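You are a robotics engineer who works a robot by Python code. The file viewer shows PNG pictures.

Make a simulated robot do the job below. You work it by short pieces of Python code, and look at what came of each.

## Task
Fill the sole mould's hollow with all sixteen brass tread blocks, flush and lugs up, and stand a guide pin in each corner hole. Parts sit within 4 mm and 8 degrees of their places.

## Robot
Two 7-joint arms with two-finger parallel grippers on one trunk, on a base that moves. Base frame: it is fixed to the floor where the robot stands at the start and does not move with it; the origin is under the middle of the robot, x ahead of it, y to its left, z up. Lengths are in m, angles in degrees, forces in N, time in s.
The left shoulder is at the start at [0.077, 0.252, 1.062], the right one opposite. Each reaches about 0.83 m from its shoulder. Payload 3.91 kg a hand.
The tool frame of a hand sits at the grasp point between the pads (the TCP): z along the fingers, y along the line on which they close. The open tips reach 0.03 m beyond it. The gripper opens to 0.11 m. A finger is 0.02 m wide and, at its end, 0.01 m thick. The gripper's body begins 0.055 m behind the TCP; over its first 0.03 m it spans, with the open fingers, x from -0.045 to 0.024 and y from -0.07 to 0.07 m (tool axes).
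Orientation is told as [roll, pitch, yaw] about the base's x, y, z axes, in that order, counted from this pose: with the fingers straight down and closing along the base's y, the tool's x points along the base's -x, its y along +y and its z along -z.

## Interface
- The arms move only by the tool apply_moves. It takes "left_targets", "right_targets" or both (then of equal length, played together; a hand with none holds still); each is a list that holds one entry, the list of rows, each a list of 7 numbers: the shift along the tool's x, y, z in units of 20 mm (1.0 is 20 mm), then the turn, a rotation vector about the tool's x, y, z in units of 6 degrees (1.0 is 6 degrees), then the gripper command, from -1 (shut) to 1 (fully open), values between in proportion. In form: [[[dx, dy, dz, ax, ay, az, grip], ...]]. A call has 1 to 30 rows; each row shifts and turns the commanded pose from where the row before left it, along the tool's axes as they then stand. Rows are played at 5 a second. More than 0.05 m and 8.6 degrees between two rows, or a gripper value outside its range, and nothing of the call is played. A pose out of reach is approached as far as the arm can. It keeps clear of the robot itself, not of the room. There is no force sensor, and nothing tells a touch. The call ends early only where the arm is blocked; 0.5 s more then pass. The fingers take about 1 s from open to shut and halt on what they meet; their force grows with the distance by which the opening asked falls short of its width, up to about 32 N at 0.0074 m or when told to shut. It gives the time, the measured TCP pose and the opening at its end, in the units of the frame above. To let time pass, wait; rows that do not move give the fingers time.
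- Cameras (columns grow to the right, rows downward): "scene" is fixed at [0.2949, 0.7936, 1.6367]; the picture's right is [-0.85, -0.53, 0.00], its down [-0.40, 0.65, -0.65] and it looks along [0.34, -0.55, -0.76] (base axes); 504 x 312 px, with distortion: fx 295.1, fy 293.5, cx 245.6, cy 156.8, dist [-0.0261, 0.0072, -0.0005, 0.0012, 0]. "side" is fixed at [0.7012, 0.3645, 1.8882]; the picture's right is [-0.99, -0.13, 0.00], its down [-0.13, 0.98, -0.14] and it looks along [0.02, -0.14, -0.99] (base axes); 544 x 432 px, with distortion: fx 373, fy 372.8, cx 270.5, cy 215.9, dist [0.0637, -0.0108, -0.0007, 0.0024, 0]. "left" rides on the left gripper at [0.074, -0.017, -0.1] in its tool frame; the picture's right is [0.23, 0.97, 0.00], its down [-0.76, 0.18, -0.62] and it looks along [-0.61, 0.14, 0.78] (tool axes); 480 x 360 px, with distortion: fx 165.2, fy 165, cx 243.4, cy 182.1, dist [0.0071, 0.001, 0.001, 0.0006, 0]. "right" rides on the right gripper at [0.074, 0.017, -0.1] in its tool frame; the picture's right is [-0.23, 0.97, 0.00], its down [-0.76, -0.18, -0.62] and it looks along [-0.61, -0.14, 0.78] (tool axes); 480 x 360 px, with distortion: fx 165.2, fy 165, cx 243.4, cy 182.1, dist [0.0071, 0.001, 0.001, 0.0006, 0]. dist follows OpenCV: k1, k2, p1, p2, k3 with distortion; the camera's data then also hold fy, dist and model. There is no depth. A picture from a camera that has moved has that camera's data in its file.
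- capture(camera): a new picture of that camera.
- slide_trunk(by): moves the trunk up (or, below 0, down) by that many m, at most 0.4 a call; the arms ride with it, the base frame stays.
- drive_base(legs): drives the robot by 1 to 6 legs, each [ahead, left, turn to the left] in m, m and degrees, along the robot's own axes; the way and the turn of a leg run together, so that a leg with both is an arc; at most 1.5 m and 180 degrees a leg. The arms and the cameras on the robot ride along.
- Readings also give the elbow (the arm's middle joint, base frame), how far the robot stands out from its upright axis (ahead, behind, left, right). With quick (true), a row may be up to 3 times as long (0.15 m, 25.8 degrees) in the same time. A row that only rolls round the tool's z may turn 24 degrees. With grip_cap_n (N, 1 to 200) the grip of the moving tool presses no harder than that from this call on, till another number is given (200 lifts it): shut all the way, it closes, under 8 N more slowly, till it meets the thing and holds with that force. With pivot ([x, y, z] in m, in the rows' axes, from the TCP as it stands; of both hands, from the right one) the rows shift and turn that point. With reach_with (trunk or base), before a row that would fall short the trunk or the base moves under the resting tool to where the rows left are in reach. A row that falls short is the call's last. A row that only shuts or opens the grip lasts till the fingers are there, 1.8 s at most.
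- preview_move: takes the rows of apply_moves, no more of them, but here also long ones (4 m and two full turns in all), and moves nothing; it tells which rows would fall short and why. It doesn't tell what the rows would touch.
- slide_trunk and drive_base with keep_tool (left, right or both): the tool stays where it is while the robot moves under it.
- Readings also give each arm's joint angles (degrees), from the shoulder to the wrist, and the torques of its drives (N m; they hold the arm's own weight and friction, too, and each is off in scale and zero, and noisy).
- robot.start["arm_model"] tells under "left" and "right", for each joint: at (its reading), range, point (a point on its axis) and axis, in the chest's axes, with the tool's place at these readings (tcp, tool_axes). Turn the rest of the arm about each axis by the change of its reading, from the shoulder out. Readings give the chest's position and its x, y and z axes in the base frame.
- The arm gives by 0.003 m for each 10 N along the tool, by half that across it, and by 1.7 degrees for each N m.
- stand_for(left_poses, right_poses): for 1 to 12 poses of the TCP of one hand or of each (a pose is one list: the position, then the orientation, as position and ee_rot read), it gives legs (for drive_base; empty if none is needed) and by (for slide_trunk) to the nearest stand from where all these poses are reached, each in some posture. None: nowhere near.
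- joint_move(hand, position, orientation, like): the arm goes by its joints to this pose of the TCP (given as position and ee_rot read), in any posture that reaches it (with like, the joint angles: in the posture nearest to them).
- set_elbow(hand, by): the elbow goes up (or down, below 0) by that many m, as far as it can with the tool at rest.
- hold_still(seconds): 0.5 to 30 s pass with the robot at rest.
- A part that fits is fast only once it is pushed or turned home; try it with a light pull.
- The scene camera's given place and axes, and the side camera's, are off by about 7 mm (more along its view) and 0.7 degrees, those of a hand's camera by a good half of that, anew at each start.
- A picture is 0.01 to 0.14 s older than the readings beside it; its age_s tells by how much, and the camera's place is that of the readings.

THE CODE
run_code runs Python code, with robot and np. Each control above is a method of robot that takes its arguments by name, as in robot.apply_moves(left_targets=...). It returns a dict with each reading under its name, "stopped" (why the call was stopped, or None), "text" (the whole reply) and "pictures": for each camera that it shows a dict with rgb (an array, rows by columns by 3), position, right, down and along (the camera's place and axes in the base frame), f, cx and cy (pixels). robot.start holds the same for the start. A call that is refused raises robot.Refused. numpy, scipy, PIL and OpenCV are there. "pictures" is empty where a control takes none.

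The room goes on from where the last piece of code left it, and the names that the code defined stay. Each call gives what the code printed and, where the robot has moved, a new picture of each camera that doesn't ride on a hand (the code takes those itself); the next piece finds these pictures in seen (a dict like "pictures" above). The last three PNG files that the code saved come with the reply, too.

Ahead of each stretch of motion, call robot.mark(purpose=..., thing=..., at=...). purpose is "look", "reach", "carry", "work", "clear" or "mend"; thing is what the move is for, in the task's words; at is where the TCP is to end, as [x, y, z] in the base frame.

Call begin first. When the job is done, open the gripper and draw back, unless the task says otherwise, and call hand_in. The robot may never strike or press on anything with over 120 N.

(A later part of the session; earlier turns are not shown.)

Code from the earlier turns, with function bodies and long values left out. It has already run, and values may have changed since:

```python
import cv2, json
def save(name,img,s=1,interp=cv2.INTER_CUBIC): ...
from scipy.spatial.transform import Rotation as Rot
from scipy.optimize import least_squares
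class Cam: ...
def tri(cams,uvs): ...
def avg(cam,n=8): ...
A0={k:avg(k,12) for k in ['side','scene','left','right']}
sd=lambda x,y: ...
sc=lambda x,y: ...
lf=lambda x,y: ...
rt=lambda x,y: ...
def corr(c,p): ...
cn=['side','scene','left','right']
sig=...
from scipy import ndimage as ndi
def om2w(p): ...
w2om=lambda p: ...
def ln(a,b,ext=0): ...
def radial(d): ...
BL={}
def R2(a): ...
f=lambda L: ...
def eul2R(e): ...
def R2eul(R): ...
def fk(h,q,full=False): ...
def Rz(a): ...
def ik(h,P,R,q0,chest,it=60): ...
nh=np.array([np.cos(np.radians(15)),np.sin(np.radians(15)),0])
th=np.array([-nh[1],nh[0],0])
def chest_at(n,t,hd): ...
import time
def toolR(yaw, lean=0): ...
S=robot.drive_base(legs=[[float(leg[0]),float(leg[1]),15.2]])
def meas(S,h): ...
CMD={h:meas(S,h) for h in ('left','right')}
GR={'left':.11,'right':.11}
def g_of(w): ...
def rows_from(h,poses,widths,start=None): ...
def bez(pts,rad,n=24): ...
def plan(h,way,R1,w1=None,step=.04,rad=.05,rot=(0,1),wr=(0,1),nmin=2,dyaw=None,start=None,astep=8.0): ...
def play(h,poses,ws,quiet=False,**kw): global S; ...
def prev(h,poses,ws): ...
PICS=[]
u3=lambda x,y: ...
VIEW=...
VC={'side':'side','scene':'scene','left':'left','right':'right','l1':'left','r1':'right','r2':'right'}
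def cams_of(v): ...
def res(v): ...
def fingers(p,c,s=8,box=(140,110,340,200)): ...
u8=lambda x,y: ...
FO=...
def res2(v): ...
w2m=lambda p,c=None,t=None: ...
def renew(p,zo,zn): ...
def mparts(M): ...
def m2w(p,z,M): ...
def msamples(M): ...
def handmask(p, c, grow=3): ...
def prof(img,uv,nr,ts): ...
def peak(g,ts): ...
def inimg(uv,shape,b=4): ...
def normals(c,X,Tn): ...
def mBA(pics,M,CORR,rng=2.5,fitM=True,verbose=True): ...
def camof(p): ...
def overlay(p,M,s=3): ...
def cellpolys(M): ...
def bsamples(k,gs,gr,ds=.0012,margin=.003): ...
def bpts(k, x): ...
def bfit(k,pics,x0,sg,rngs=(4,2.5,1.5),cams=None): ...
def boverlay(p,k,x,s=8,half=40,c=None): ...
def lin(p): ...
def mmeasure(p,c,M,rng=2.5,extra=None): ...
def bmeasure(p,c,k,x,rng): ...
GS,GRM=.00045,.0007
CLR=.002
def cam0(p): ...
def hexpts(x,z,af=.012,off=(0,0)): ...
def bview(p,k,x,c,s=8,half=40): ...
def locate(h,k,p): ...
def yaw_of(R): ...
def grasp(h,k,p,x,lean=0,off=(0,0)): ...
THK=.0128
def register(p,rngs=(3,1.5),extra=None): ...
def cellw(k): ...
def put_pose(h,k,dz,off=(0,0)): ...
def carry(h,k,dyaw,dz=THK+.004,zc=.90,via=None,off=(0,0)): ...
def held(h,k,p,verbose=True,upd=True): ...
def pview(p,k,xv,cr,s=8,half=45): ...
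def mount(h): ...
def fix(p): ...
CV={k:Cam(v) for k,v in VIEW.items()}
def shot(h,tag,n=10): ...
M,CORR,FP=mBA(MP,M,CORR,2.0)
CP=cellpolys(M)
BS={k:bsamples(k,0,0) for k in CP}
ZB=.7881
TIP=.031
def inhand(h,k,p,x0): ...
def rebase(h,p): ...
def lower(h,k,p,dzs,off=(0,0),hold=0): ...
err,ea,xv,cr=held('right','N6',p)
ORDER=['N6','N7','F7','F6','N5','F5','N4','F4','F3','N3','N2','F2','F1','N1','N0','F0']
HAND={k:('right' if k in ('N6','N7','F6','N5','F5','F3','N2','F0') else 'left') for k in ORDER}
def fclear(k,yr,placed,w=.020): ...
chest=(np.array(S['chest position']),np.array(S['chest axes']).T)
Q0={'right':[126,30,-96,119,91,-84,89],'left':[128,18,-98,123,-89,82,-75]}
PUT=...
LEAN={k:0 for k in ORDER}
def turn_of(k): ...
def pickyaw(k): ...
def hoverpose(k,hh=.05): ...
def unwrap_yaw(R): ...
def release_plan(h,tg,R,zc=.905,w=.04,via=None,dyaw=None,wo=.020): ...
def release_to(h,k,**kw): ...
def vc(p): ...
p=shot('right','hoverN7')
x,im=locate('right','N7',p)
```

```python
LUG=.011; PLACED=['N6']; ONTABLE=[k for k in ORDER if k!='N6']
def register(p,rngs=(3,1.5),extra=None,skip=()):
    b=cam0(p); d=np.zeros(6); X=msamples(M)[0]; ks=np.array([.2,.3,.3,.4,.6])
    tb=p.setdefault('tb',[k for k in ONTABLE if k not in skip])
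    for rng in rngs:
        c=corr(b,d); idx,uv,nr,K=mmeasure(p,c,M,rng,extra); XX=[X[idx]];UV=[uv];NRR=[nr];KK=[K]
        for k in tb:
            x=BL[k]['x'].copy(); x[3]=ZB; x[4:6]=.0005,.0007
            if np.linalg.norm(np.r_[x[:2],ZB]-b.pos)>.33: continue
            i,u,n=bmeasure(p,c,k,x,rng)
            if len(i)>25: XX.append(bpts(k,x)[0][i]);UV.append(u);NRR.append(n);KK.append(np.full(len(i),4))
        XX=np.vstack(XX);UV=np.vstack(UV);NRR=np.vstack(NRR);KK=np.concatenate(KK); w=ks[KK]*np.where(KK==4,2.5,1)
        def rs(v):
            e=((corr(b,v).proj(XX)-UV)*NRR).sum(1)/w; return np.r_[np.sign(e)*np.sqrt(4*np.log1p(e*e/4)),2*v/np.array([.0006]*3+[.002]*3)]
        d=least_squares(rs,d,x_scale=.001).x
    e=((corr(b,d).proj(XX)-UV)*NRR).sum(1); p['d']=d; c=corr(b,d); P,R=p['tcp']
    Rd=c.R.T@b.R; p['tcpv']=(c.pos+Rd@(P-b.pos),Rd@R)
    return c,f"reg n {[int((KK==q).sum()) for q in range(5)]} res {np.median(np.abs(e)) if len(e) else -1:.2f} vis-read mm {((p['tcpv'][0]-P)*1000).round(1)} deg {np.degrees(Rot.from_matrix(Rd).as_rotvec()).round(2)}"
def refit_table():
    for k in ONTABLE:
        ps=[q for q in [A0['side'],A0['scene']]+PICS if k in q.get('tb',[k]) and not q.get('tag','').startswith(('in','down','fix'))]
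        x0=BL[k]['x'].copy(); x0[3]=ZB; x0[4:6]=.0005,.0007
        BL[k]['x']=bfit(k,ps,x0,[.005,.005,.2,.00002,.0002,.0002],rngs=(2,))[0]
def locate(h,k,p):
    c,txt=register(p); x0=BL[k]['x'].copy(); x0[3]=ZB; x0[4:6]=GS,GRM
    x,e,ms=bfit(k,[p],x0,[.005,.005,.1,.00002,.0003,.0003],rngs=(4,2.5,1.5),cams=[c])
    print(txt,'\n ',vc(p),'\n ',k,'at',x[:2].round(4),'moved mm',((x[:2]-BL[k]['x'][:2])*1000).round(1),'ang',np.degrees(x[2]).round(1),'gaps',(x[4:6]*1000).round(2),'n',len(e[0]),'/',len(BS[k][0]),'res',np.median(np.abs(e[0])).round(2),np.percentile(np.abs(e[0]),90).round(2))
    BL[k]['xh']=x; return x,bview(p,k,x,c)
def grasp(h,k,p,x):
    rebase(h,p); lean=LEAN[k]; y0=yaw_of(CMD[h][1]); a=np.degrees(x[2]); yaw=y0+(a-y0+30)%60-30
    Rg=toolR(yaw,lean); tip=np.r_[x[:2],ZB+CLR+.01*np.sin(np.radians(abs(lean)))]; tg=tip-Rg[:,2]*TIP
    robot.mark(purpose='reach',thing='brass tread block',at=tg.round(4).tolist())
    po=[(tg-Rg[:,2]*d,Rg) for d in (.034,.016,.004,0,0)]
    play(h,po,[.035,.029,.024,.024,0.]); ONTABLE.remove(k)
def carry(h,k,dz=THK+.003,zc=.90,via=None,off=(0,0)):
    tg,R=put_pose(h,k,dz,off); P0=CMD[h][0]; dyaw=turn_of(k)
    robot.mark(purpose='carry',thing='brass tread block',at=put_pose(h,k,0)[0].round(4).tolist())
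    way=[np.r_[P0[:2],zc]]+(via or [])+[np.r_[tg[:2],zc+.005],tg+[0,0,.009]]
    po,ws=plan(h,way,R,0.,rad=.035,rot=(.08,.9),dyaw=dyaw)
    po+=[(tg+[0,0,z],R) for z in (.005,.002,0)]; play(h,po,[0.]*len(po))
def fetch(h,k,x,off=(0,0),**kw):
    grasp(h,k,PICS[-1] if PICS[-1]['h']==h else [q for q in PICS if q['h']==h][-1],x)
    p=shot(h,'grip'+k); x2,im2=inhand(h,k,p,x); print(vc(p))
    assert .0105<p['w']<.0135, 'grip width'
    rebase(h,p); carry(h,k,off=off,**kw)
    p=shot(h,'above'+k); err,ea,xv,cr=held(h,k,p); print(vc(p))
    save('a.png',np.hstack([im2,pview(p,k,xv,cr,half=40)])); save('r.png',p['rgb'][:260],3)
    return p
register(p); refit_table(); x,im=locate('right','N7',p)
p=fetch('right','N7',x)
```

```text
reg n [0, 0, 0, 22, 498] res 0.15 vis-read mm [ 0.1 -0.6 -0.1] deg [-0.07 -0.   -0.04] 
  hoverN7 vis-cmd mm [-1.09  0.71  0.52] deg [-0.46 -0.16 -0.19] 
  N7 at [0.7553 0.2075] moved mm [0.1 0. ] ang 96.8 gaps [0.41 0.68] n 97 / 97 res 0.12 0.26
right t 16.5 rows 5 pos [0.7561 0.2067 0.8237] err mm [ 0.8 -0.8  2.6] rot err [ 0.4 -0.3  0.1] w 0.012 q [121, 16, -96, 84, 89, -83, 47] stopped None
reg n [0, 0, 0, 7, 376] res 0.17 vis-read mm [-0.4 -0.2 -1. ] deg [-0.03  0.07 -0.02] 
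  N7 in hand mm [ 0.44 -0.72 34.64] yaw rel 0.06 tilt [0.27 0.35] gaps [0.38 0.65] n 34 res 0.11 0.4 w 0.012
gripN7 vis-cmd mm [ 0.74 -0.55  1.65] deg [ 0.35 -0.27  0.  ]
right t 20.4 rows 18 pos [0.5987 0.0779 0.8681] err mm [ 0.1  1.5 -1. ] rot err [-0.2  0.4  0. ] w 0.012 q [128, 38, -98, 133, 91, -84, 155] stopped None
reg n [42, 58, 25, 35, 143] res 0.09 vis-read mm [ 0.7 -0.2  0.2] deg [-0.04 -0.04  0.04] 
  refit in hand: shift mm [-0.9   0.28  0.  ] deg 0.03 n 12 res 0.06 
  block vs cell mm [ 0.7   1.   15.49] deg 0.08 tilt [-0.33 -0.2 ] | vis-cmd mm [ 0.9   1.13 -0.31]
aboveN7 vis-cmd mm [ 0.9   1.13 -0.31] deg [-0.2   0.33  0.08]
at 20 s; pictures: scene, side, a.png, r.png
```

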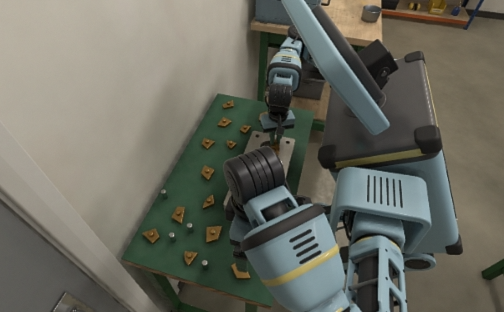

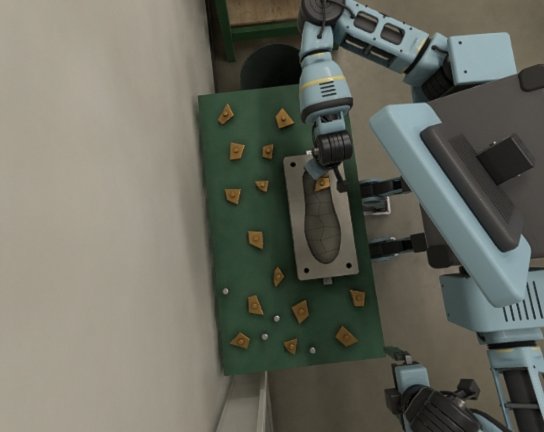

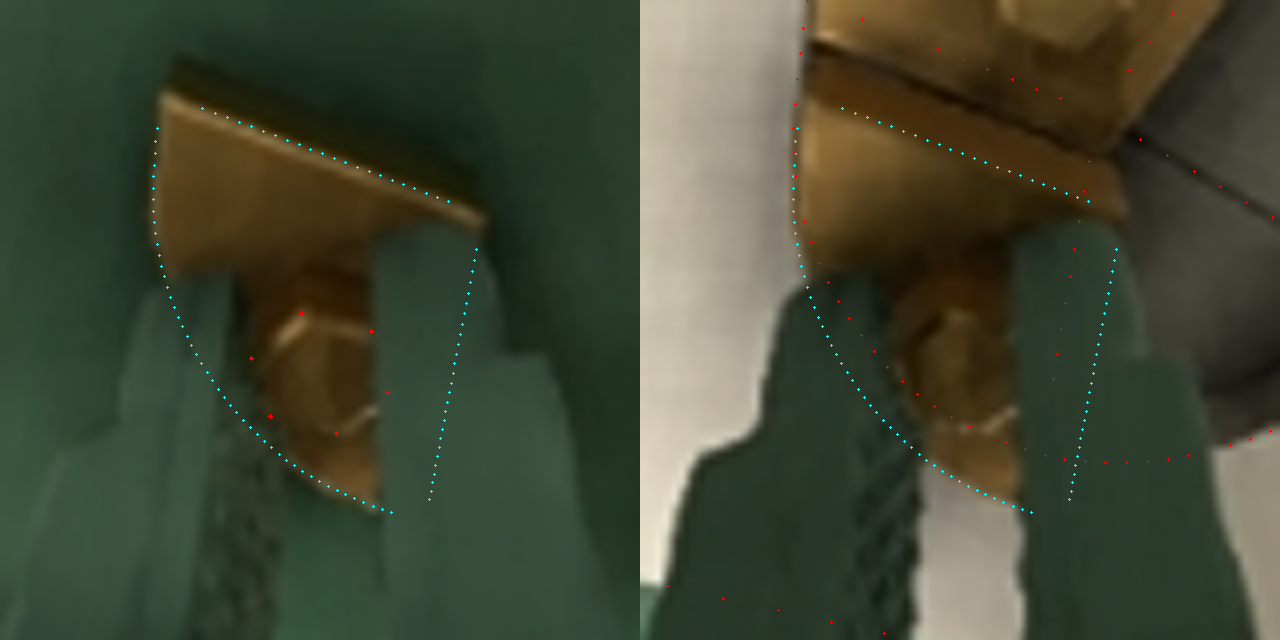

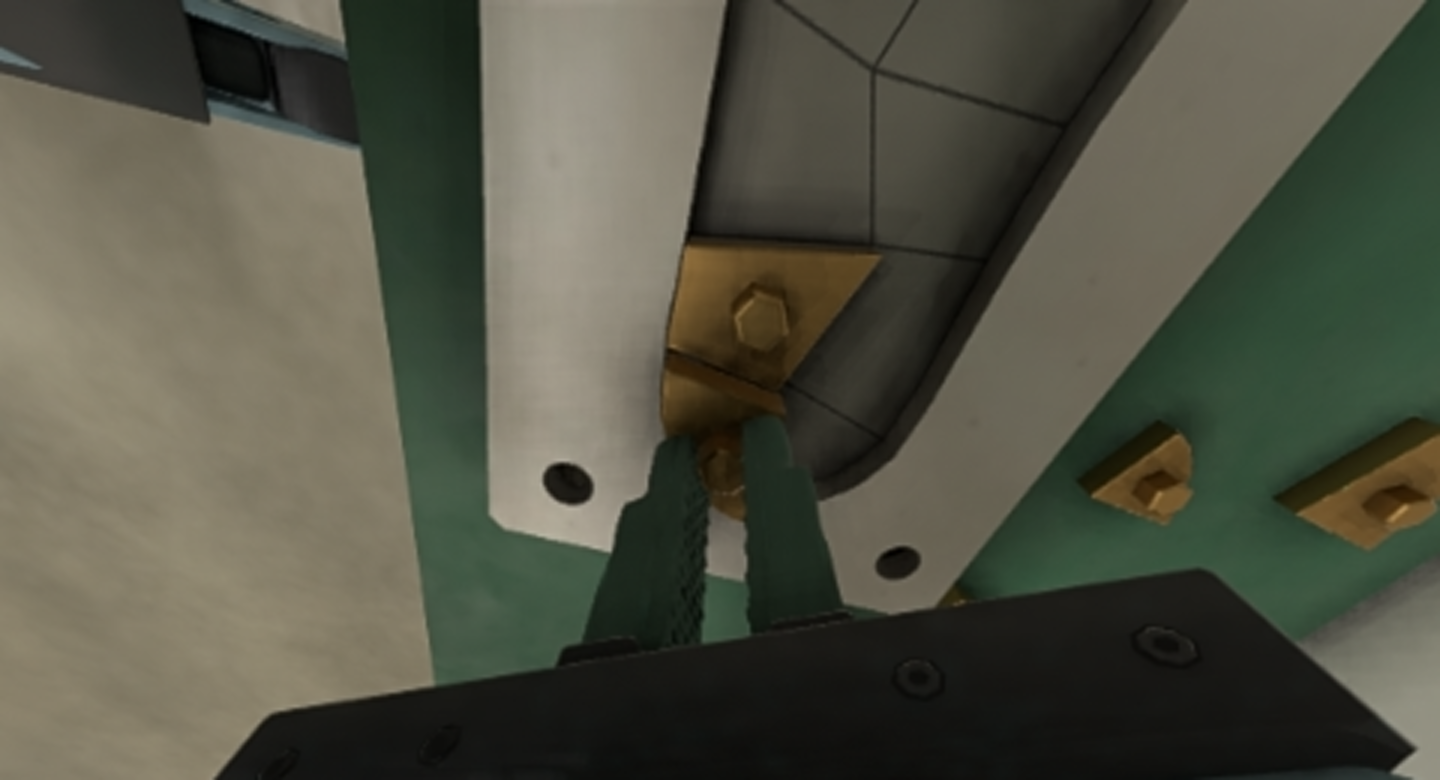

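```python
def placed_fit(k,p,show=False,zs=.00002):
    c=camof(p); x0=np.r_[cellw(k)[:2],M[2],M[3],.0005,.0007]
    old=handmask
    ex=p.get('extra')
    if ex is not None: globals()['handmask']=lambda p_,c_,grow=3: old(p_,c_,grow)|ndi.binary_erosion(ex,iterations=3)
    try: x,e,ms=bfit(k,[p],x0,[.002,.002,.05,zs,.0002,.0002],rngs=(2,1.2),cams=[c])
    finally: globals()['handmask']=old
    d=(x[:2]-x0[:2])*1000; n=len(e[0])
    txt=f"{k} lies mm {d.round(2)} deg {np.degrees(x[2]-x0[2]):.2f} z {(x[3]-M[3])*1000:.2f} gaps {(x[4:6]*1000).round(2)} n {n}/{len(BS[k][0])} res {np.median(np.abs(e[0])) if n else -1:.2f}"
    return x,txt,(bview(p,k,x,c) if show else None)
x6,txt,im=placed_fit('N6',p,True); print(txt)
c=camof(p); w=cellw('N6'); o=c.ortho(w[0]-.04,w[0]+.05,w[1]-.065,w[1]+.04,M[3],.0001)
o=np.clip(o*1.4,0,255).astype(np.uint8)
for k in ('N6','N7'):
    q=m2w(CP[k]['P'],0,M); cv2.polylines(o,[np.c_[(w[1]+.04-q[:,1])/.0001,(w[0]+.05-q[:,0])/.0001].round().astype(np.int32)],True,(0,255,255),1)
save('a.png',im); save('o.png',o)
```

```text
N6 lies mm [ 0.55 -0.12] deg 0.41 z 0.00 gaps [0.54 0.67] n 77/100 res 0.13
at 20 s; pictures: a.png, o.png
```

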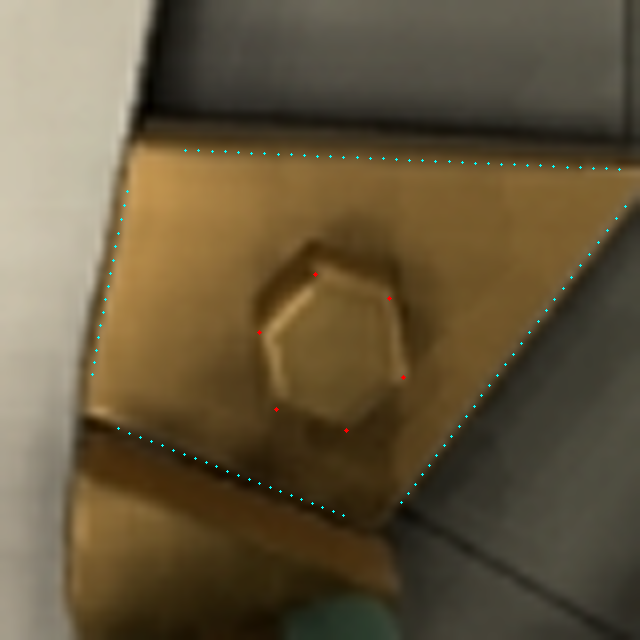

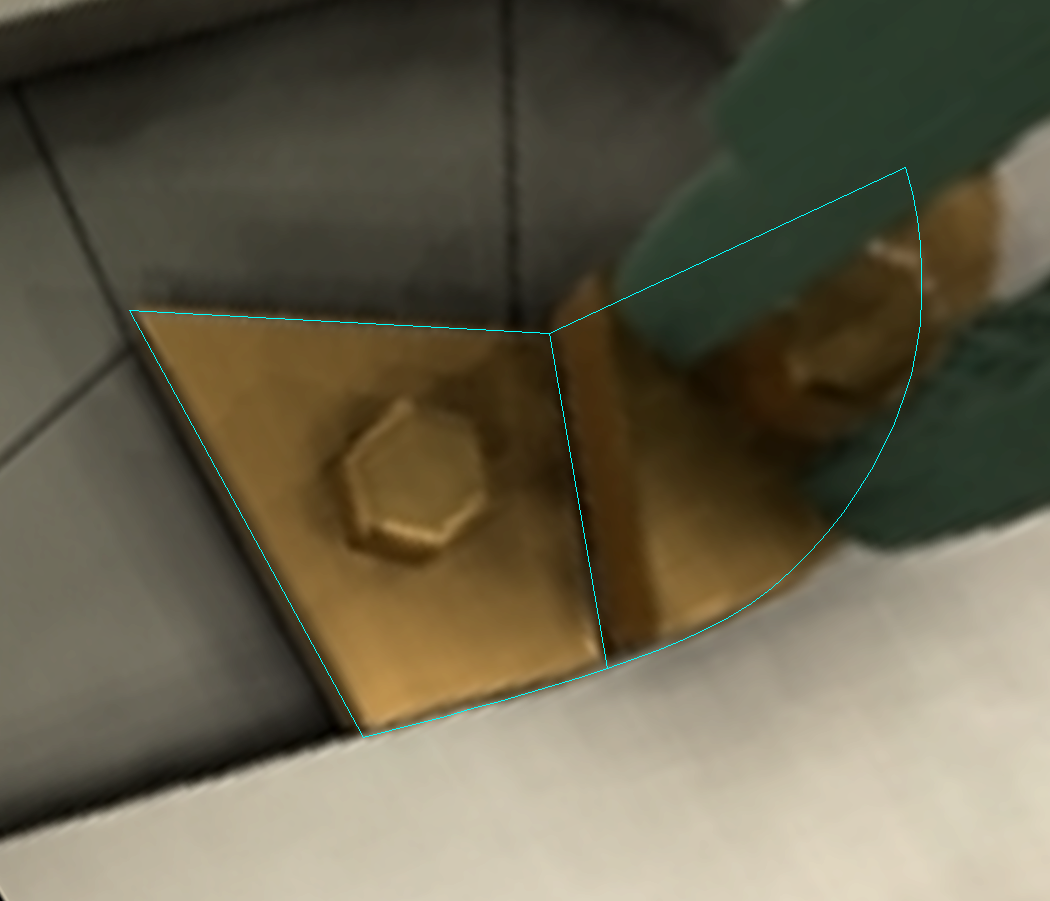

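```python
def startin(h,k,p,off=(0,0),depth=.003):
    lower(h,k,p,[THK+.002,THK+.0008,THK-.001,THK-depth],off=off)
    p=shot(h,'in'+k); err,ea,xv,cr=held(h,k,p); print(vc(p)); save('a.png',pview(p,k,xv,cr,half=40)); return p,err,ea
p,err,ea=startin('right','N7',p,off=(.0004,.0001))
```

```text
right t 21.6 rows 4 pos [0.5989 0.0755 0.8634] err mm [-0.1 -1.   0.3] rot err [ 0.1 -0.   0.1] w 0.012 q [128, 38, -98, 133, 90, -84, 156] stopped None
reg n [40, 57, 28, 33, 139] res 0.12 vis-read mm [ 0.5  0.6 -0.1] deg [ 0.02 -0.02  0.  ] 
  refit in hand: shift mm [-0.73  0.29  0.01] deg 0.01 n 14 res 0.07 
  block vs cell mm [ 0.98  0.02 10.1 ] deg 0.12 tilt [0.05 0.11] | vis-cmd mm [ 0.55 -0.14  0.3 ]
inN7 vis-cmd mm [ 0.55 -0.14  0.3 ] deg [ 0.11 -0.05  0.12]
at 22 s; pictures: scene, side, a.png
```

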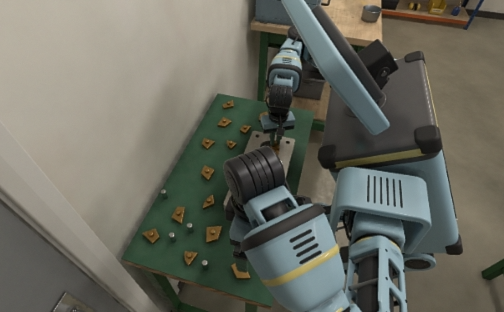

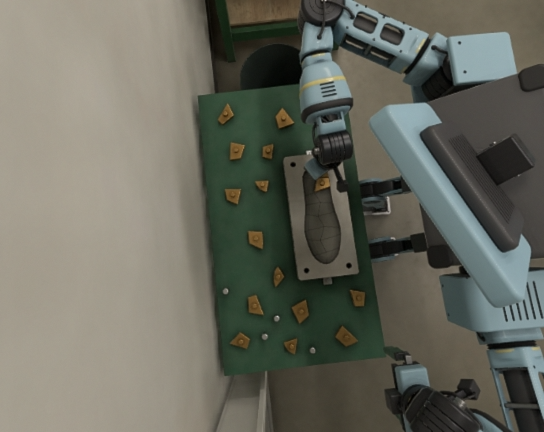

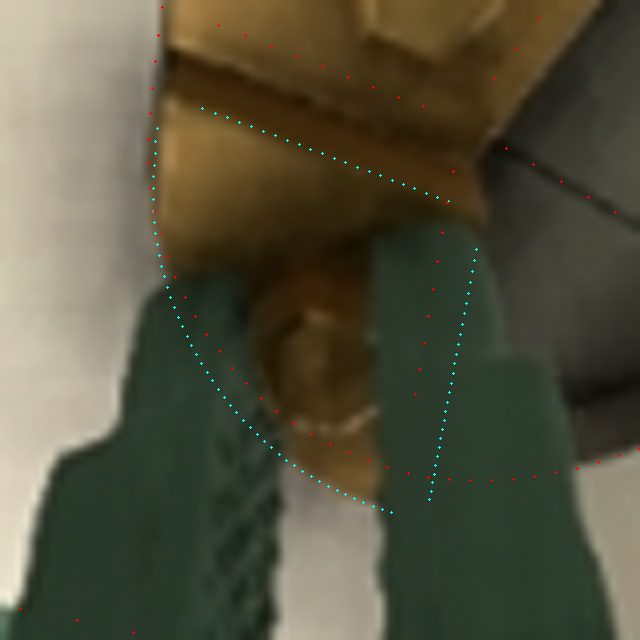

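```python
def seat(h,k,p,off=(0,0),dz=.0003):
    lower(h,k,p,[.007,.004,.0015,dz],off=off)
    p=shot(h,'down'+k); err,ea,xv,cr=held(h,k,p); print(vc(p)); BL[k]['pred']=(err,ea); save('b.png',pview(p,k,xv,cr,half=40)); return p,err,ea
p,err,ea=seat('right','N7',p)
```

```text
right t 22.6 rows 4 pos [0.5972 0.0761 0.8543] err mm [-1.4 -0.3  0.7] rot err [ 0.1 -0.   0.1] w 0.012 q [127, 38, -99, 133, 88, -83, 156] stopped None
reg n [39, 57, 19, 31, 133] res 0.12 vis-read mm [ 0.6  0.3 -0.4] deg [-0.01  0.01  0.01] 
  refit in hand: shift mm [-0.98  0.31  0.01] deg -0.03 n 15 res 0.07 
  block vs cell mm [-0.63  0.16  0.3 ] deg 0.12 tilt [0.09 0.06] | vis-cmd mm [-0.68  0.12 -0.  ]
downN7 vis-cmd mm [-0.68  0.12 -0.  ] deg [ 0.06 -0.09  0.12]
at 23 s; pictures: scene, side, b.png
```

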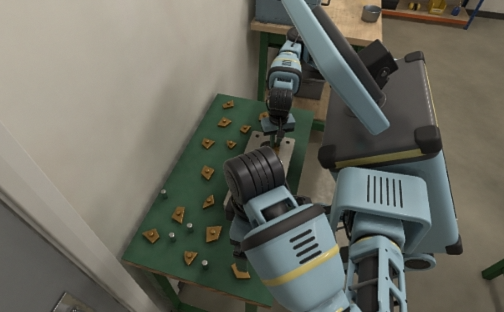

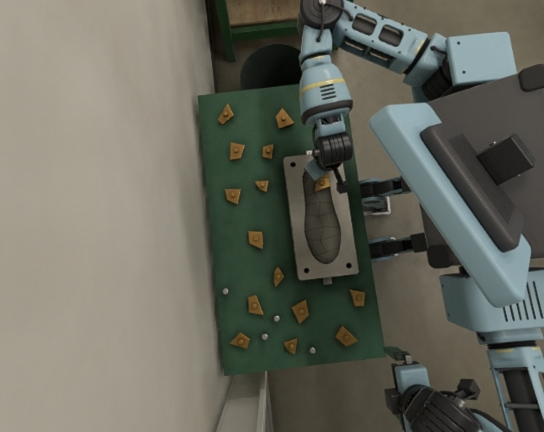

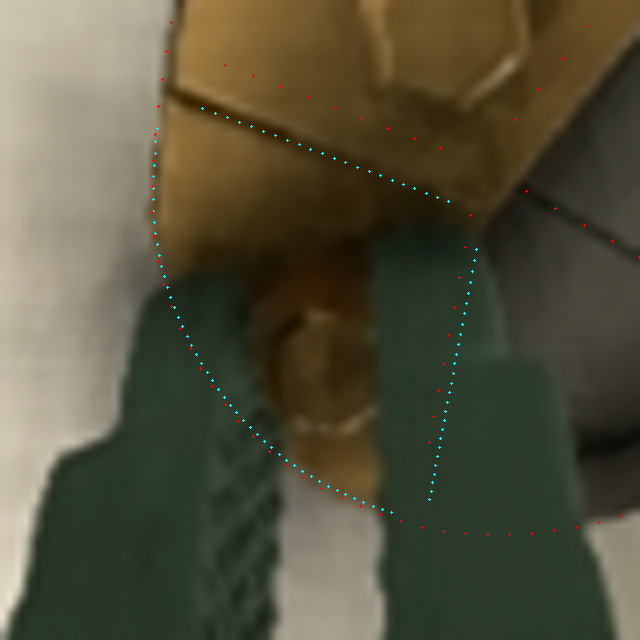

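```python
PLACED.append('N7')
release_to('right','F6')
p=shot('right','hoverF6'); xF6,im=locate('right','F6',p); pF6=p
save('a.png',im)
chest=(np.array(S['chest position']),np.array(S['chest axes']).T)
tg,R=hoverpose('F7'); qa=np.array(S['left_joint angles'])
for zz in (1.0,):
    q1,e,mg=ik('left',np.r_[tg[:2],zz],R,[119,62,-93,103,-93,84,-50],chest); print(q1.round(),e,mg)
    for f in np.linspace(0,1,11):
        P,Rt,pts,axs=fk('left',qa+(q1-qa)*f,True); P=chest[1]@P+chest[0]; pts=pts@chest[1].T+chest[0]; nt=lambda v:np.array([v@nh,v@th,v[2]]).round(3)
        print(round(f,1),'tcp',nt(P),'z axis',nt((chest[1]@Rt)[:,2]),'elbow',nt(pts[3]),'wrist',nt(pts[5]))
```

```text
right t 26.1 rows 12 pos [0.8567 0.0374 0.8711] err mm [-0.3 -0.6  2. ] rot err [0.3 0.1 0.1] w 0.0403 q [124, 37, -94, 82, 92, -87, 52] stopped None
reg n [0, 0, 0, 0, 333] res 0.22 vis-read mm [ 0.  -0.7 -1.2] deg [-0.12  0.03  0.01] 
  hoverF6 vis-cmd mm [-0.25 -1.69  0.33] deg [0.19 0.17 0.08] 
  F6 at [0.8574 0.0381] moved mm [0.4 0.1] ang 7.9 gaps [0.42 0.72] n 108 / 119 res 0.08 0.23
[142.  60. -95.  99. -78. 101. -52.] 1.5700924586837752e-16 14.48977349555868
0.0 tcp [0.553 0.43  1.108] z axis [ 0.001  0.    -1.   ] elbow [0.341 0.613 1.167] wrist [0.552 0.43  1.298]
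0.1 tcp [0.56  0.454 1.094] z axis [ 0.017 -0.088 -0.996] elbow [0.327 0.621 1.141] wrist [0.557 0.471 1.283]
0.2 tcp [0.571 0.471 1.074] z axis [ 0.03  -0.175 -0.984] elbow [0.324 0.626 1.113] wrist [0.565 0.504 1.261]
0.3 tcp [0.587 0.478 1.053] z axis [ 0.034 -0.252 -0.967] elbow [0.331 0.629 1.087] wrist [0.58  0.526 1.237]
0.4 tcp [0.607 0.475 1.032] z axis [ 0.028 -0.311 -0.95 ] elbow [0.348 0.628 1.065] wrist [0.602 0.534 1.212]
0.5 tcp [0.631 0.464 1.014] z axis [ 0.013 -0.344 -0.939] elbow [0.372 0.624 1.05 ] wrist [0.629 0.529 1.192]
0.6 tcp [0.656 0.446 1.   ] z axis [-0.008 -0.346 -0.938] elbow [0.4   0.618 1.046] wrist [0.658 0.512 1.179]
0.7 tcp [0.681 0.427 0.992] z axis [-0.026 -0.313 -0.949] elbow [0.429 0.608 1.051] wrist [0.686 0.486 1.172]
0.8 tcp [0.704 0.41  0.989] z axis [-0.034 -0.242 -0.97 ] elbow [0.457 0.597 1.068] wrist [0.71  0.456 1.173]
0.9 tcp [0.725 0.399 0.991] z axis [-0.026 -0.137 -0.99 ] elbow [0.479 0.583 1.094] wrist [0.73  0.425 1.179]
1.0 tcp [0.744 0.4   1.   ] z axis [-0. -0. -1.] elbow [0.493 0.569 1.128] wrist [0.744 0.399 1.19 ]
at 26 s; pictures: scene, side, a.png
```

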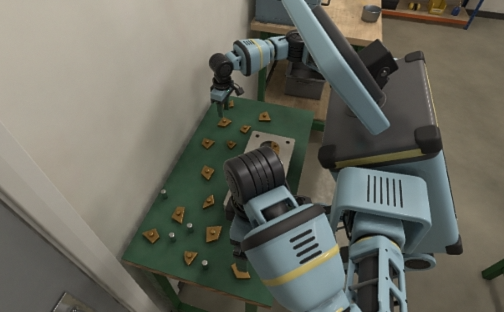

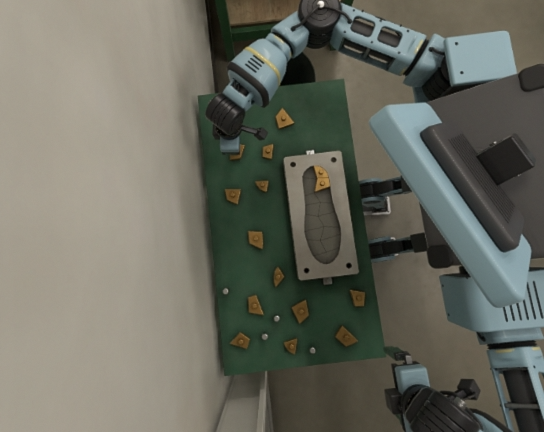

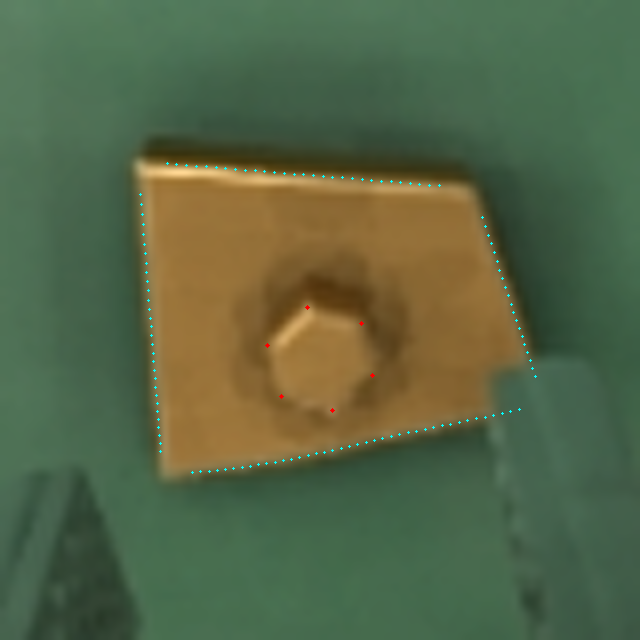

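```python
tg,R=hoverpose('F7')
robot.mark(purpose='reach',thing='brass tread block',at=(tg+R[:,2]*.048).round(4).tolist())
S=robot.joint_move(hand='left',position=[float(tg[0]),float(tg[1]),.96],orientation=[float(v) for v in R2eul(R)],like=[135,60,-95,101,-84,95,-51])
print(S['text']); CMD['left']=(np.r_[tg[:2],.96],R)
p=shot('left','wayF7'); print(register(p)[1],vc(p)); save('l0.png',p['rgb'][:260],3)
po,ws=plan('left',[tg],R,.04,step=.03); play('left',po,ws)
p=shot('left','hoverF7'); x,im=locate('left','F7',p); save('a.png',im); save('l.png',p['rgb'][:260],3)
```

```text
time: 31.2
left_position: [0.615, 0.5785, 0.9608]
left_ee_rot: [0.2, 0.0, 103.7]
left_width: 0.1101
left_joint angles: [137.6, 60.9, -94.6, 100.8, -80.9, 97.3, -51.4]
left_joint torques: [13.69, -3.07, 7.78, -1.06, -0.1, 0.23, 0.09]
left_elbow: [0.328, 0.6787, 1.1064]
right_position: [0.8567, 0.0374, 0.8713]
right_ee_rot: [0.3, 0.0, 7.9]
right_width: 0.0403
right_joint angles: [126.1, 36.8, -96.0, 81.8, 93.7, -86.6, 52.1]
right_joint torques: [21.69, -2.2, 9.01, 0.49, -0.22, -0.09, -0.02]
right_elbow: [0.6799, -0.2129, 1.0757]
trunk travel left (down, up): [-0.325, 0.189]
robot x, y, heading: [0.2149, 0.1032, 15.3]
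stands out: [0.653, 0.312, 0.597, 0.499]
chest position: [0.2741, 0.1174, 1.0709]
chest axes: [[0.8147, 0.2224, -0.5355], [-0.2633, 0.9647, 0.0], [0.5166, 0.141, 0.8445]]
reg n [0, 0, 0, 0, 347] res 0.21 vis-read mm [ 1.4 -0.5 -0.5] deg [-0.07 -0.17 -0.02] wayF7 vis-cmd mm [ 1.42 -0.36  0.34] deg [-0.16  0.04  0.17]
left t 32.6 rows 5 pos [0.6151 0.5797 0.8676] err mm [ 0.2  1.3 -1.5] rot err [0.  0.  0.2] w 0.0401 q [129, 62, -99, 103, -88, 86, -51] stopped None
reg n [0, 0, 0, 0, 407] res 0.18 vis-read mm [ 1.1 -1.1 -0.4] deg [-0.12 -0.07 -0.01] 
  hoverF7 vis-cmd mm [ 1.35 -0.67 -1.89] deg [-0.08 -0.04  0.14] 
  F7 at [0.615  0.5785] moved mm [0.  0.1] ang 103.4 gaps [0.35 0.67] n 91 / 91 res 0.14 0.25
at 33 s; pictures: scene, side, l0.png, a.png, l.png
```

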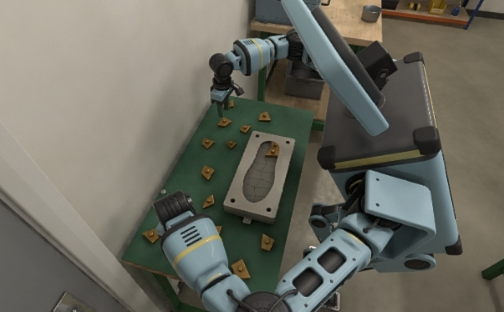

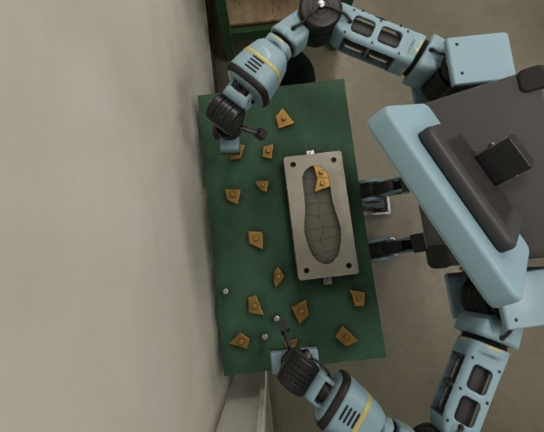

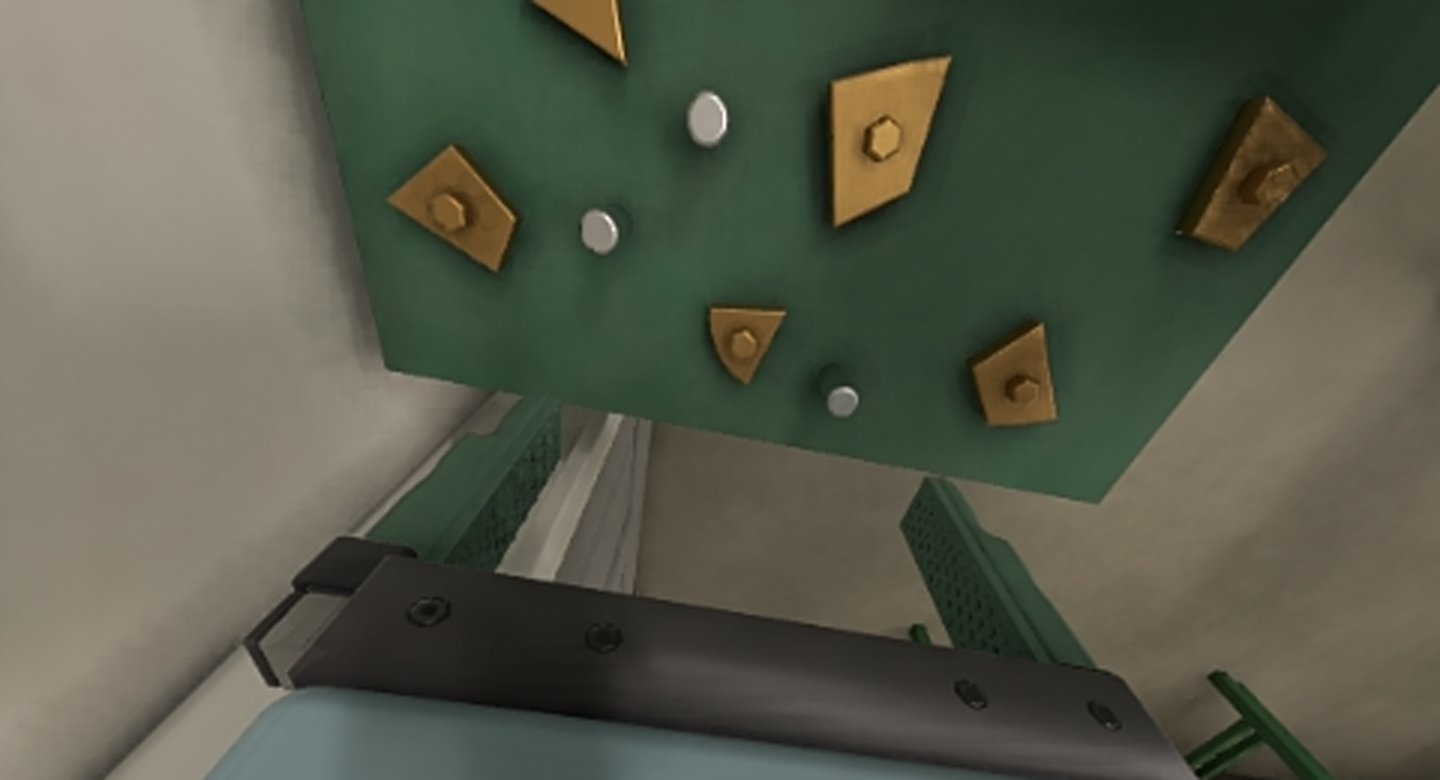

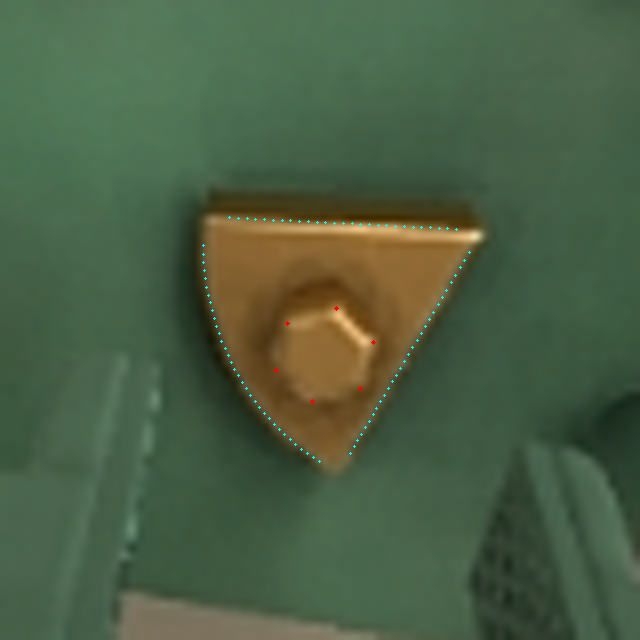

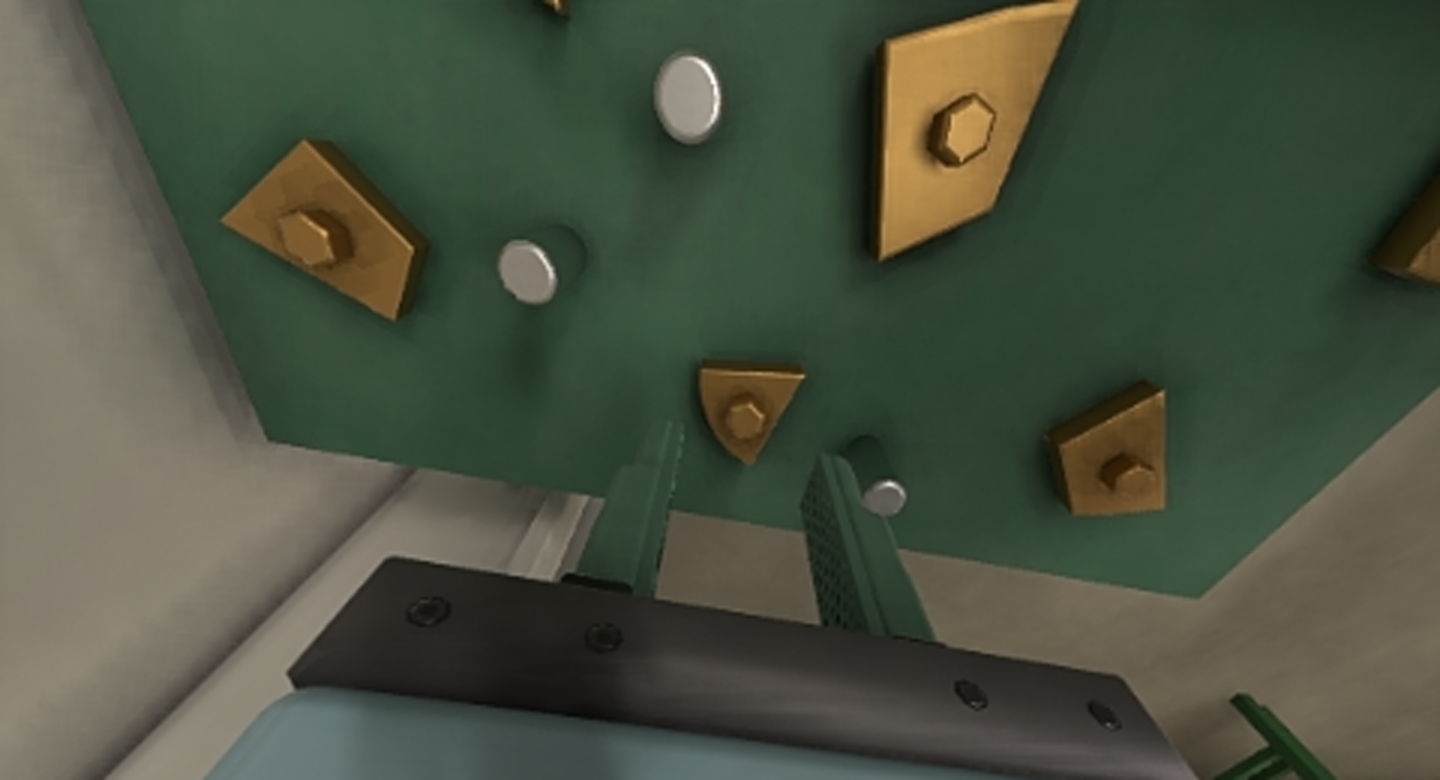

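```python
from scipy.sparse import lil_matrix
def fullBA(pics,verbose=True):
    global M,CORR,FP,ZB
    base=[Cam(p) for p in pics]; bk=list(ORDER); data=[]
    ks=np.array([.2,.3,.3,.4])
    Xm=msamples(np.r_[0,0,0,0,M[4]-M[3],M[5:]])[0]
    for p in pics:
        c=camof(p); idx,uv,nr,K=mmeasure(p,c,M,2); L=[Xm[idx]];O=[np.full(len(idx),16)];UV=[uv];NN=[nr];W=[ks[K]]
        for k in p.get('tb',ORDER if p.get('tag') not in('gripN6','aboveN6','inN6','downN6') else ORDER[1:]):
            if k=='N6' and p.get('tag','').endswith('N6') and not p['tag'].startswith('hover'): continue
            x=BL[k]['x'].copy(); x[3]=ZB; x[4:6]=.0005,.0007; i,u,n=bmeasure(p,c,k,x,2)
            if len(i)>30: L.append(bpts(k,np.r_[0,0,0,0,x[4:6]])[0][i]);O.append(np.full(len(i),bk.index(k)));UV.append(u);NN.append(n);W.append(np.full(len(i),.7 if np.linalg.norm(np.r_[x[:2],ZB]-c.pos)<.4 else 1.2))
        data.append([np.concatenate(a) for a in (L,O,UV,NN,W)])
    ob=np.array([BL[k]['x'][:3] for k in bk]+[M[:3]])
    v0=np.r_[ob.ravel(),ZB,M[3],np.concatenate([CORR[k] for k in cn]),FP,np.concatenate([p['d'] for p in pics])]; o1=53;o2=77;o3=80
    def one(v,j):
        L,O,UV,NN,W=data[j]; o=v[:51].reshape(17,3)[O]; cs,sn=np.cos(o[:,2]),np.sin(o[:,2])
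        X=np.c_[o[:,0]+cs*L[:,0]-sn*L[:,1],o[:,1]+sn*L[:,0]+cs*L[:,1],L[:,2]+np.where(O==16,v[52],v[51])]
        c=corr(corr(base[j],v[o1+6*cn.index(pics[j]['h']):][:6]),v[o3+6*j:][:6]); e=((c.proj(X)-UV)*NN).sum(1)/W
        return np.r_[np.sign(e)*np.sqrt(4*np.log1p(e*e/4)),3*v[o3+6*j:][:6]/np.array([.00045]*3+[.0013]*3)]
    def pri(v):
        out=[v[o1+6*i:][:6]/sig[k]*np.array([1,1,.5,1,1,1])*3 for i,k in enumerate(cn)]; tz,hw,dw=v[o2:o3]
        for k,sx,sy,uv in FO:
            p=VIEW[k]; c=corr(CV[k],v[o1+6*cn.index(VC[k]):][:6]); P,R=p['tcp']
            out.append((c.proj(P+R@np.array([sx*(.01+hw),sy*(p['w']/2+dw),.03+tz]))-uv)/.4*3)
        out.append(3*np.array([tz/.002,hw/.001,dw/.0005])); out.append((v[:53]-v0[:53])/.05); return np.concatenate(out)
    v=v0.copy()
    for it in range(5):
        Hs=np.zeros((len(v),len(v))); g=np.zeros(len(v)); cost=0
        for j in list(range(len(pics)))+[-1]:
            if j>=0:
                f=lambda u:one(u,j); ci=o1+6*cn.index(pics[j]['h']); cols=[3*o+a for o in np.unique(data[j][1]) for a in range(3)]+[51,52]+list(range(ci,ci+6))+list(range(o3+6*j,o3+6*j+6))
            else: f=pri; cols=list(range(o3))
            r=f(v); J=np.zeros((len(r),len(cols))); cost+=r@r
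            for a,cc in enumerate(cols): u=v.copy(); u[cc]+=1e-6; J[:,a]=(f(u)-r)/1e-6
            Hs[np.ix_(cols,cols)]+=J.T@J; g[cols]+=J.T@r
        v=v-np.linalg.solve(Hs,g)
    for i,k in enumerate(bk): BL[k]['x'][:3]=v[3*i:3*i+3]
    M=M.copy(); dz=v[52]-M[3]; M[:3]=v[48:51]; M[3:5]+=dz; ZB=v[51]; CORR={k:v[o1+6*i:][:6].copy() for i,k in enumerate(cn)}; FP=v[o2:o3].copy()
    for j,p in enumerate(pics): p['d']=v[o3+6*j:][:6].copy()
    if verbose: print('cost',round(cost),'M',M[:5].round(4),np.degrees(M[2]).round(2),'ZB',round(ZB,4),{k:(x*1000).round(1) for k,x in CORR.items()},(FP*1000).round(2)); print('d rms',(np.sqrt(np.mean([p['d']**2 for p in pics[2:]],0))*1000).round(2))
t0=time.time()
for i in range(2): fullBA([A0['side'],A0['scene']]+PICS)
print(time.time()-t0)
TIP=.03+FP[0]
x,im=locate('left','F7',PICS[-1])
for k,tag in (('N6','gripN6'),('N7','gripN7')):
    q=[a for a in PICS if a['tag']==tag][0]; q['tb']=[j for j in q['tb'] if j!=k] if 'tb' in q else [j for j in ORDER if j!='N6']; inhand('right',k,q,BL[k]['x'])
    q=[a for a in PICS if a['tag']=='down'+k][0]; held('right',k,q)
print(placed_fit('N6',[a for a in PICS if a['tag']=='aboveN7'][0])[1])
```

```text
cost 2764 M [0.5828 0.199  0.2596 0.8198 0.8068] 14.87 ZB 0.7894 {'side': array([  0. ,   2. ,  -0.5,  -7.9,  -3.2, -11.6]), 'scene': array([ 1.1, -3.8,  4.6,  8.5, 10.5,  4.4]), 'left': array([ -2.5,   2.7,  -3.6,   3.8, -10.8,   0.7]), 'right': array([ 2.2,  0.9, 12.8, -4.8, -4.4,  3.6])} [ 1.15 -0.24  0.52]
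d rms [0.31 0.3  0.31 0.5  0.73 0.47]
cost 2751 M [0.5828 0.199  0.2595 0.8198 0.8069] 14.87 ZB 0.7894 {'side': array([  0.1,   2. ,  -0.6,  -7.8,  -3.2, -11.6]), 'scene': array([ 1.1, -3.8,  4.6,  8.5, 10.5,  4.5]), 'left': array([ -2.5,   2.7,  -3.6,   3.8, -10.8,   0.7]), 'right': array([ 2.2,  0.9, 12.8, -4.8, -4.4,  3.6])} [ 1.15 -0.24  0.52]
d rms [0.31 0.3  0.31 0.5  0.73 0.47]
13.290236949920654
reg n [0, 0, 0, 0, 422] res 0.18 vis-read mm [ 0.  -0.2  0.1] deg [-0.03  0.02  0.02] 
  hoverF7 vis-cmd mm [ 0.24  0.21 -1.38] deg [0.01 0.05 0.17] 
  F7 at [0.614  0.5789] moved mm [0.1 0.1] ang 103.4 gaps [0.32 0.65] n 91 / 91 res 0.14 0.26
reg n [2, 20, 16, 15, 49] res 0.15 vis-read mm [0.4 0.1 0.3] deg [ 0.02 -0.03 -0.02] 
  N6 in hand mm [ 3.5  -0.16 33.09] yaw rel -0.27 tilt [ 0.37 -0.02] gaps [0.5  0.88] n 31 res 0.18 0.4 w 0.0122
reg n [109, 139, 15, 36, 96] res 0.08 vis-read mm [ 0.3 -0.8 -0.6] deg [-0.08  0.05  0.03] 
  refit in hand: shift mm [-0.07 -0.2   0.  ] deg -0.04 n 23 res 0.11 
  block vs cell mm [-0.17 -0.03  1.01] deg -0.37 tilt [0.5  0.04] | vis-cmd mm [-0.17  0.3   0.89]
reg n [0, 0, 0, 7, 376] res 0.17 vis-read mm [-0.5  0.3 -0.6] deg [0.01 0.05 0.02] 
  N7 in hand mm [ 1.09 -0.52 33.71] yaw rel 0.08 tilt [0.28 0.39] gaps [0.44 0.64] n 34 res 0.11 0.41 w 0.012
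reg n [39, 57, 21, 31, 131] res 0.11 vis-read mm [ 0.2  0.1 -0.2] deg [-0.01 -0.01  0.01] 
  refit in hand: shift mm [-0.98  0.32  0.01] deg -0.03 n 15 res 0.06 
  block vs cell mm [-0.64  0.22  0.3 ] deg 0.09 tilt [0.06 0.07] | vis-cmd mm [-1.1  -0.15  0.24]
N6 lies mm [ 0.56 -0.1 ] deg 0.41 z 0.00 gaps [0.54 0.68] n 77/100 res 0.13
at 33 s; pictures: none, as the robot has not moved
```

```python
CH={h:CMD[h] for h in CMD}
def play(h,poses,ws,quiet=False,**kw):
    global S
    for i in range(0,len(poses),30):
        rows=rows_from(h,poses[i:i+30],ws[i:i+30])
        S=robot.apply_moves(**{h+'_targets':[rows]},**kw)
        (p0,R0_),(p1,R1),(pc,Rc)=CMD[h],poses[i:i+30][-1],CH[h]; Td=Rc@R0_.T; CH[h]=(pc+Td@(p1-p0),Td@R1)
        CMD[h]=poses[i:i+30][-1]; GR[h]=ws[i:i+30][-1]
        p,R=meas(S,h); e=p-CMD[h][0]; er=np.degrees(Rot.from_matrix(R@CMD[h][1].T).as_rotvec())
        if not quiet or S['stopped']: print(h,'t',S['time'],'rows',len(rows),'pos',p,'err mm',(e*1000).round(1),'rot err',er.round(1),'w',S[h+'_width'],'q',np.round(S[h+'_joint angles']).astype(int).tolist(),'stopped',S['stopped'])
        if S['stopped']: print(S['text']); raise RuntimeError('stopped')
    return S
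def shot(h,tag,n=10):
    p=avg(h,n); p['tag']=tag; p['h']=h; p['tcp']=meas(S,h); p['cmd']=CMD[h]; p['ch']=CH[h]; p['w']=S[h+'_width']; p['tq']=np.array(S[h+'_joint torques']); fix(p); PICS.append(p); return p
def rebase(h,p,gp=1.,gr=.4):
    if p.get('used'): return
    p['used']=True; P,R=p['tcpv']; Pc,Rc=CMD[h]; CMD[h]=(Pc+gp*(P-Pc),Rot.from_rotvec(gr*Rot.from_matrix(R@Rc.T).as_rotvec()).as_matrix()@Rc)
def lower(h,k,p,dzs,off=(0,0),gp=1.):
    rebase(h,p,gp); po=[put_pose(h,k,dz,off) for dz in dzs]; play(h,po,[0.]*len(po))
def startin(h,k,p,off=(0,0),depth=.003):
    lower(h,k,p,[THK+.002,THK+.0008,THK-.001,THK-depth],off=off,gp=.9)
    p=shot(h,'in'+k); err,ea,xv,cr=held(h,k,p); save('c.png',pview(p,k,xv,cr,half=40)); return p,err,ea
def seat(h,k,p,off=(0,0),dz=.0003):
    lower(h,k,p,[.007,.004,.0015,dz],off=off,gp=.55)
    p=shot(h,'down'+k); err,ea,xv,cr=held(h,k,p); BL[k]['pred']=(err,ea); save('b.png',pview(p,k,xv,cr,half=40)); return p,err,ea
def inhand(h,k,p,x0):
    c,txt=register(p); P,R=p['tcpv']; x0=np.array(x0[:6]); x0[3]=ZB
    a=yaw_of(R); x0[2]=np.radians(a+60*np.round((np.degrees(x0[2])-a)/60))
    x,e,ms=bfit(k,[p],x0,[.003,.003,.02,.00002,.00015,.00015],rngs=(3,2,1.5),cams=[c])
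    Hp=R.T@(np.r_[x[:2],x[3]]-P); HR=R.T@Rz(np.degrees(x[2]))
    print(txt,'\n ',k,'in hand mm',(Hp*1000).round(2),'yaw rel',((np.degrees(x[2])-yaw_of(R)+30)%60-30).round(2),'tilt',np.degrees(R[:2,2]).round(2),'gaps',(x[4:6]*1000).round(2),'n',len(e[0]),'res',np.median(np.abs(e[0])).round(2),np.percentile(np.abs(e[0]),90).round(2),'w',p['w'])
    BL[k]['H']=(Hp,HR); BL[k]['g']=x[4:6].copy(); return x,bview(p,k,x,c)
# check the carry first
k='F7'; R=toolR(np.degrees(M[2])+PUT[k]); tg=cellw(k)+[0,0,.05]
po,ws=plan('left',[np.r_[CMD['left'][0][:2],.90],np.r_[tg[:2],.905],tg],R,.04,dyaw=turn_of(k)); print(len(po),prev('left',po,ws))
```

```text
16 every row is in reach
at 33 s; pictures: scene, side
```

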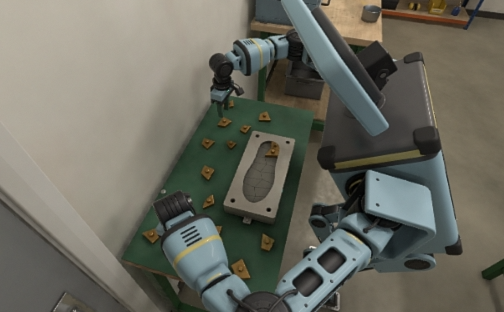

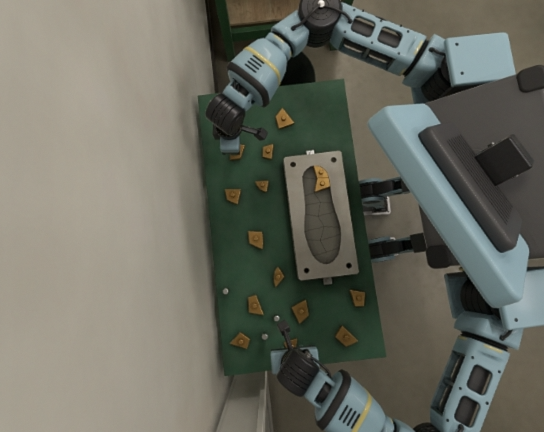

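```python
p=fetch('left','F7',x)
for j in PLACED: print(placed_fit(j,p)[1])
```

```text
left t 34.1 rows 5 pos [0.6128 0.5784 0.8233] err mm [-1.2 -0.5  0.7] rot err [ 0.1  0.1 -0.1] w 0.0125 q [124, 62, -100, 103, -91, 81, -51] stopped None
reg n [0, 0, 0, 0, 296] res 0.25 vis-read mm [ 0.8  0.4 -0.4] deg [ 0.01 -0.03 -0.01] 
  F7 in hand mm [ 0.41 -0.26 33.7 ] yaw rel -0.07 tilt [-0.12  0.16] gaps [0.3  0.64] n 30 res 0.11 0.18 w 0.0125
gripF7 vis-cmd mm [-0.48  0.2   0.55] deg [ 0.16  0.12 -0.16]
left t 38.3 rows 20 pos [0.6291 0.082  0.8704] err mm [ 1.1 -0.2  1.1] rot err [ 0.  -0.   0.3] w 0.0125 q [126, -8, -94, 90, -86, 85, -83] stopped None
reg n [149, 147, 30, 49, 167] res 0.13 vis-read mm [-0.2 -0.2 -1.1] deg [ 0.02  0.07 -0.1 ] 
  refit in hand: shift mm [-0.04  0.32  0.  ] deg -0.04 n 27 res 0.15 
  block vs cell mm [ 1.65 -0.5  16.53] deg 0.06 tilt [-0.    0.04] | vis-cmd mm [ 1.66 -0.52  0.73]
aboveF7 vis-cmd mm [ 1.66 -0.52  0.73] deg [0.04 0.   0.06]
N6 lies mm [0.53 0.02] deg -0.25 z 0.00 gaps [0.55 0.62] n 85/100 res 0.10
N7 lies mm [-0.46  0.34] deg -1.17 z -0.00 gaps [0.53 0.72] n 44/97 res 0.16
at 38 s; pictures: scene, side, a.png, r.png
```

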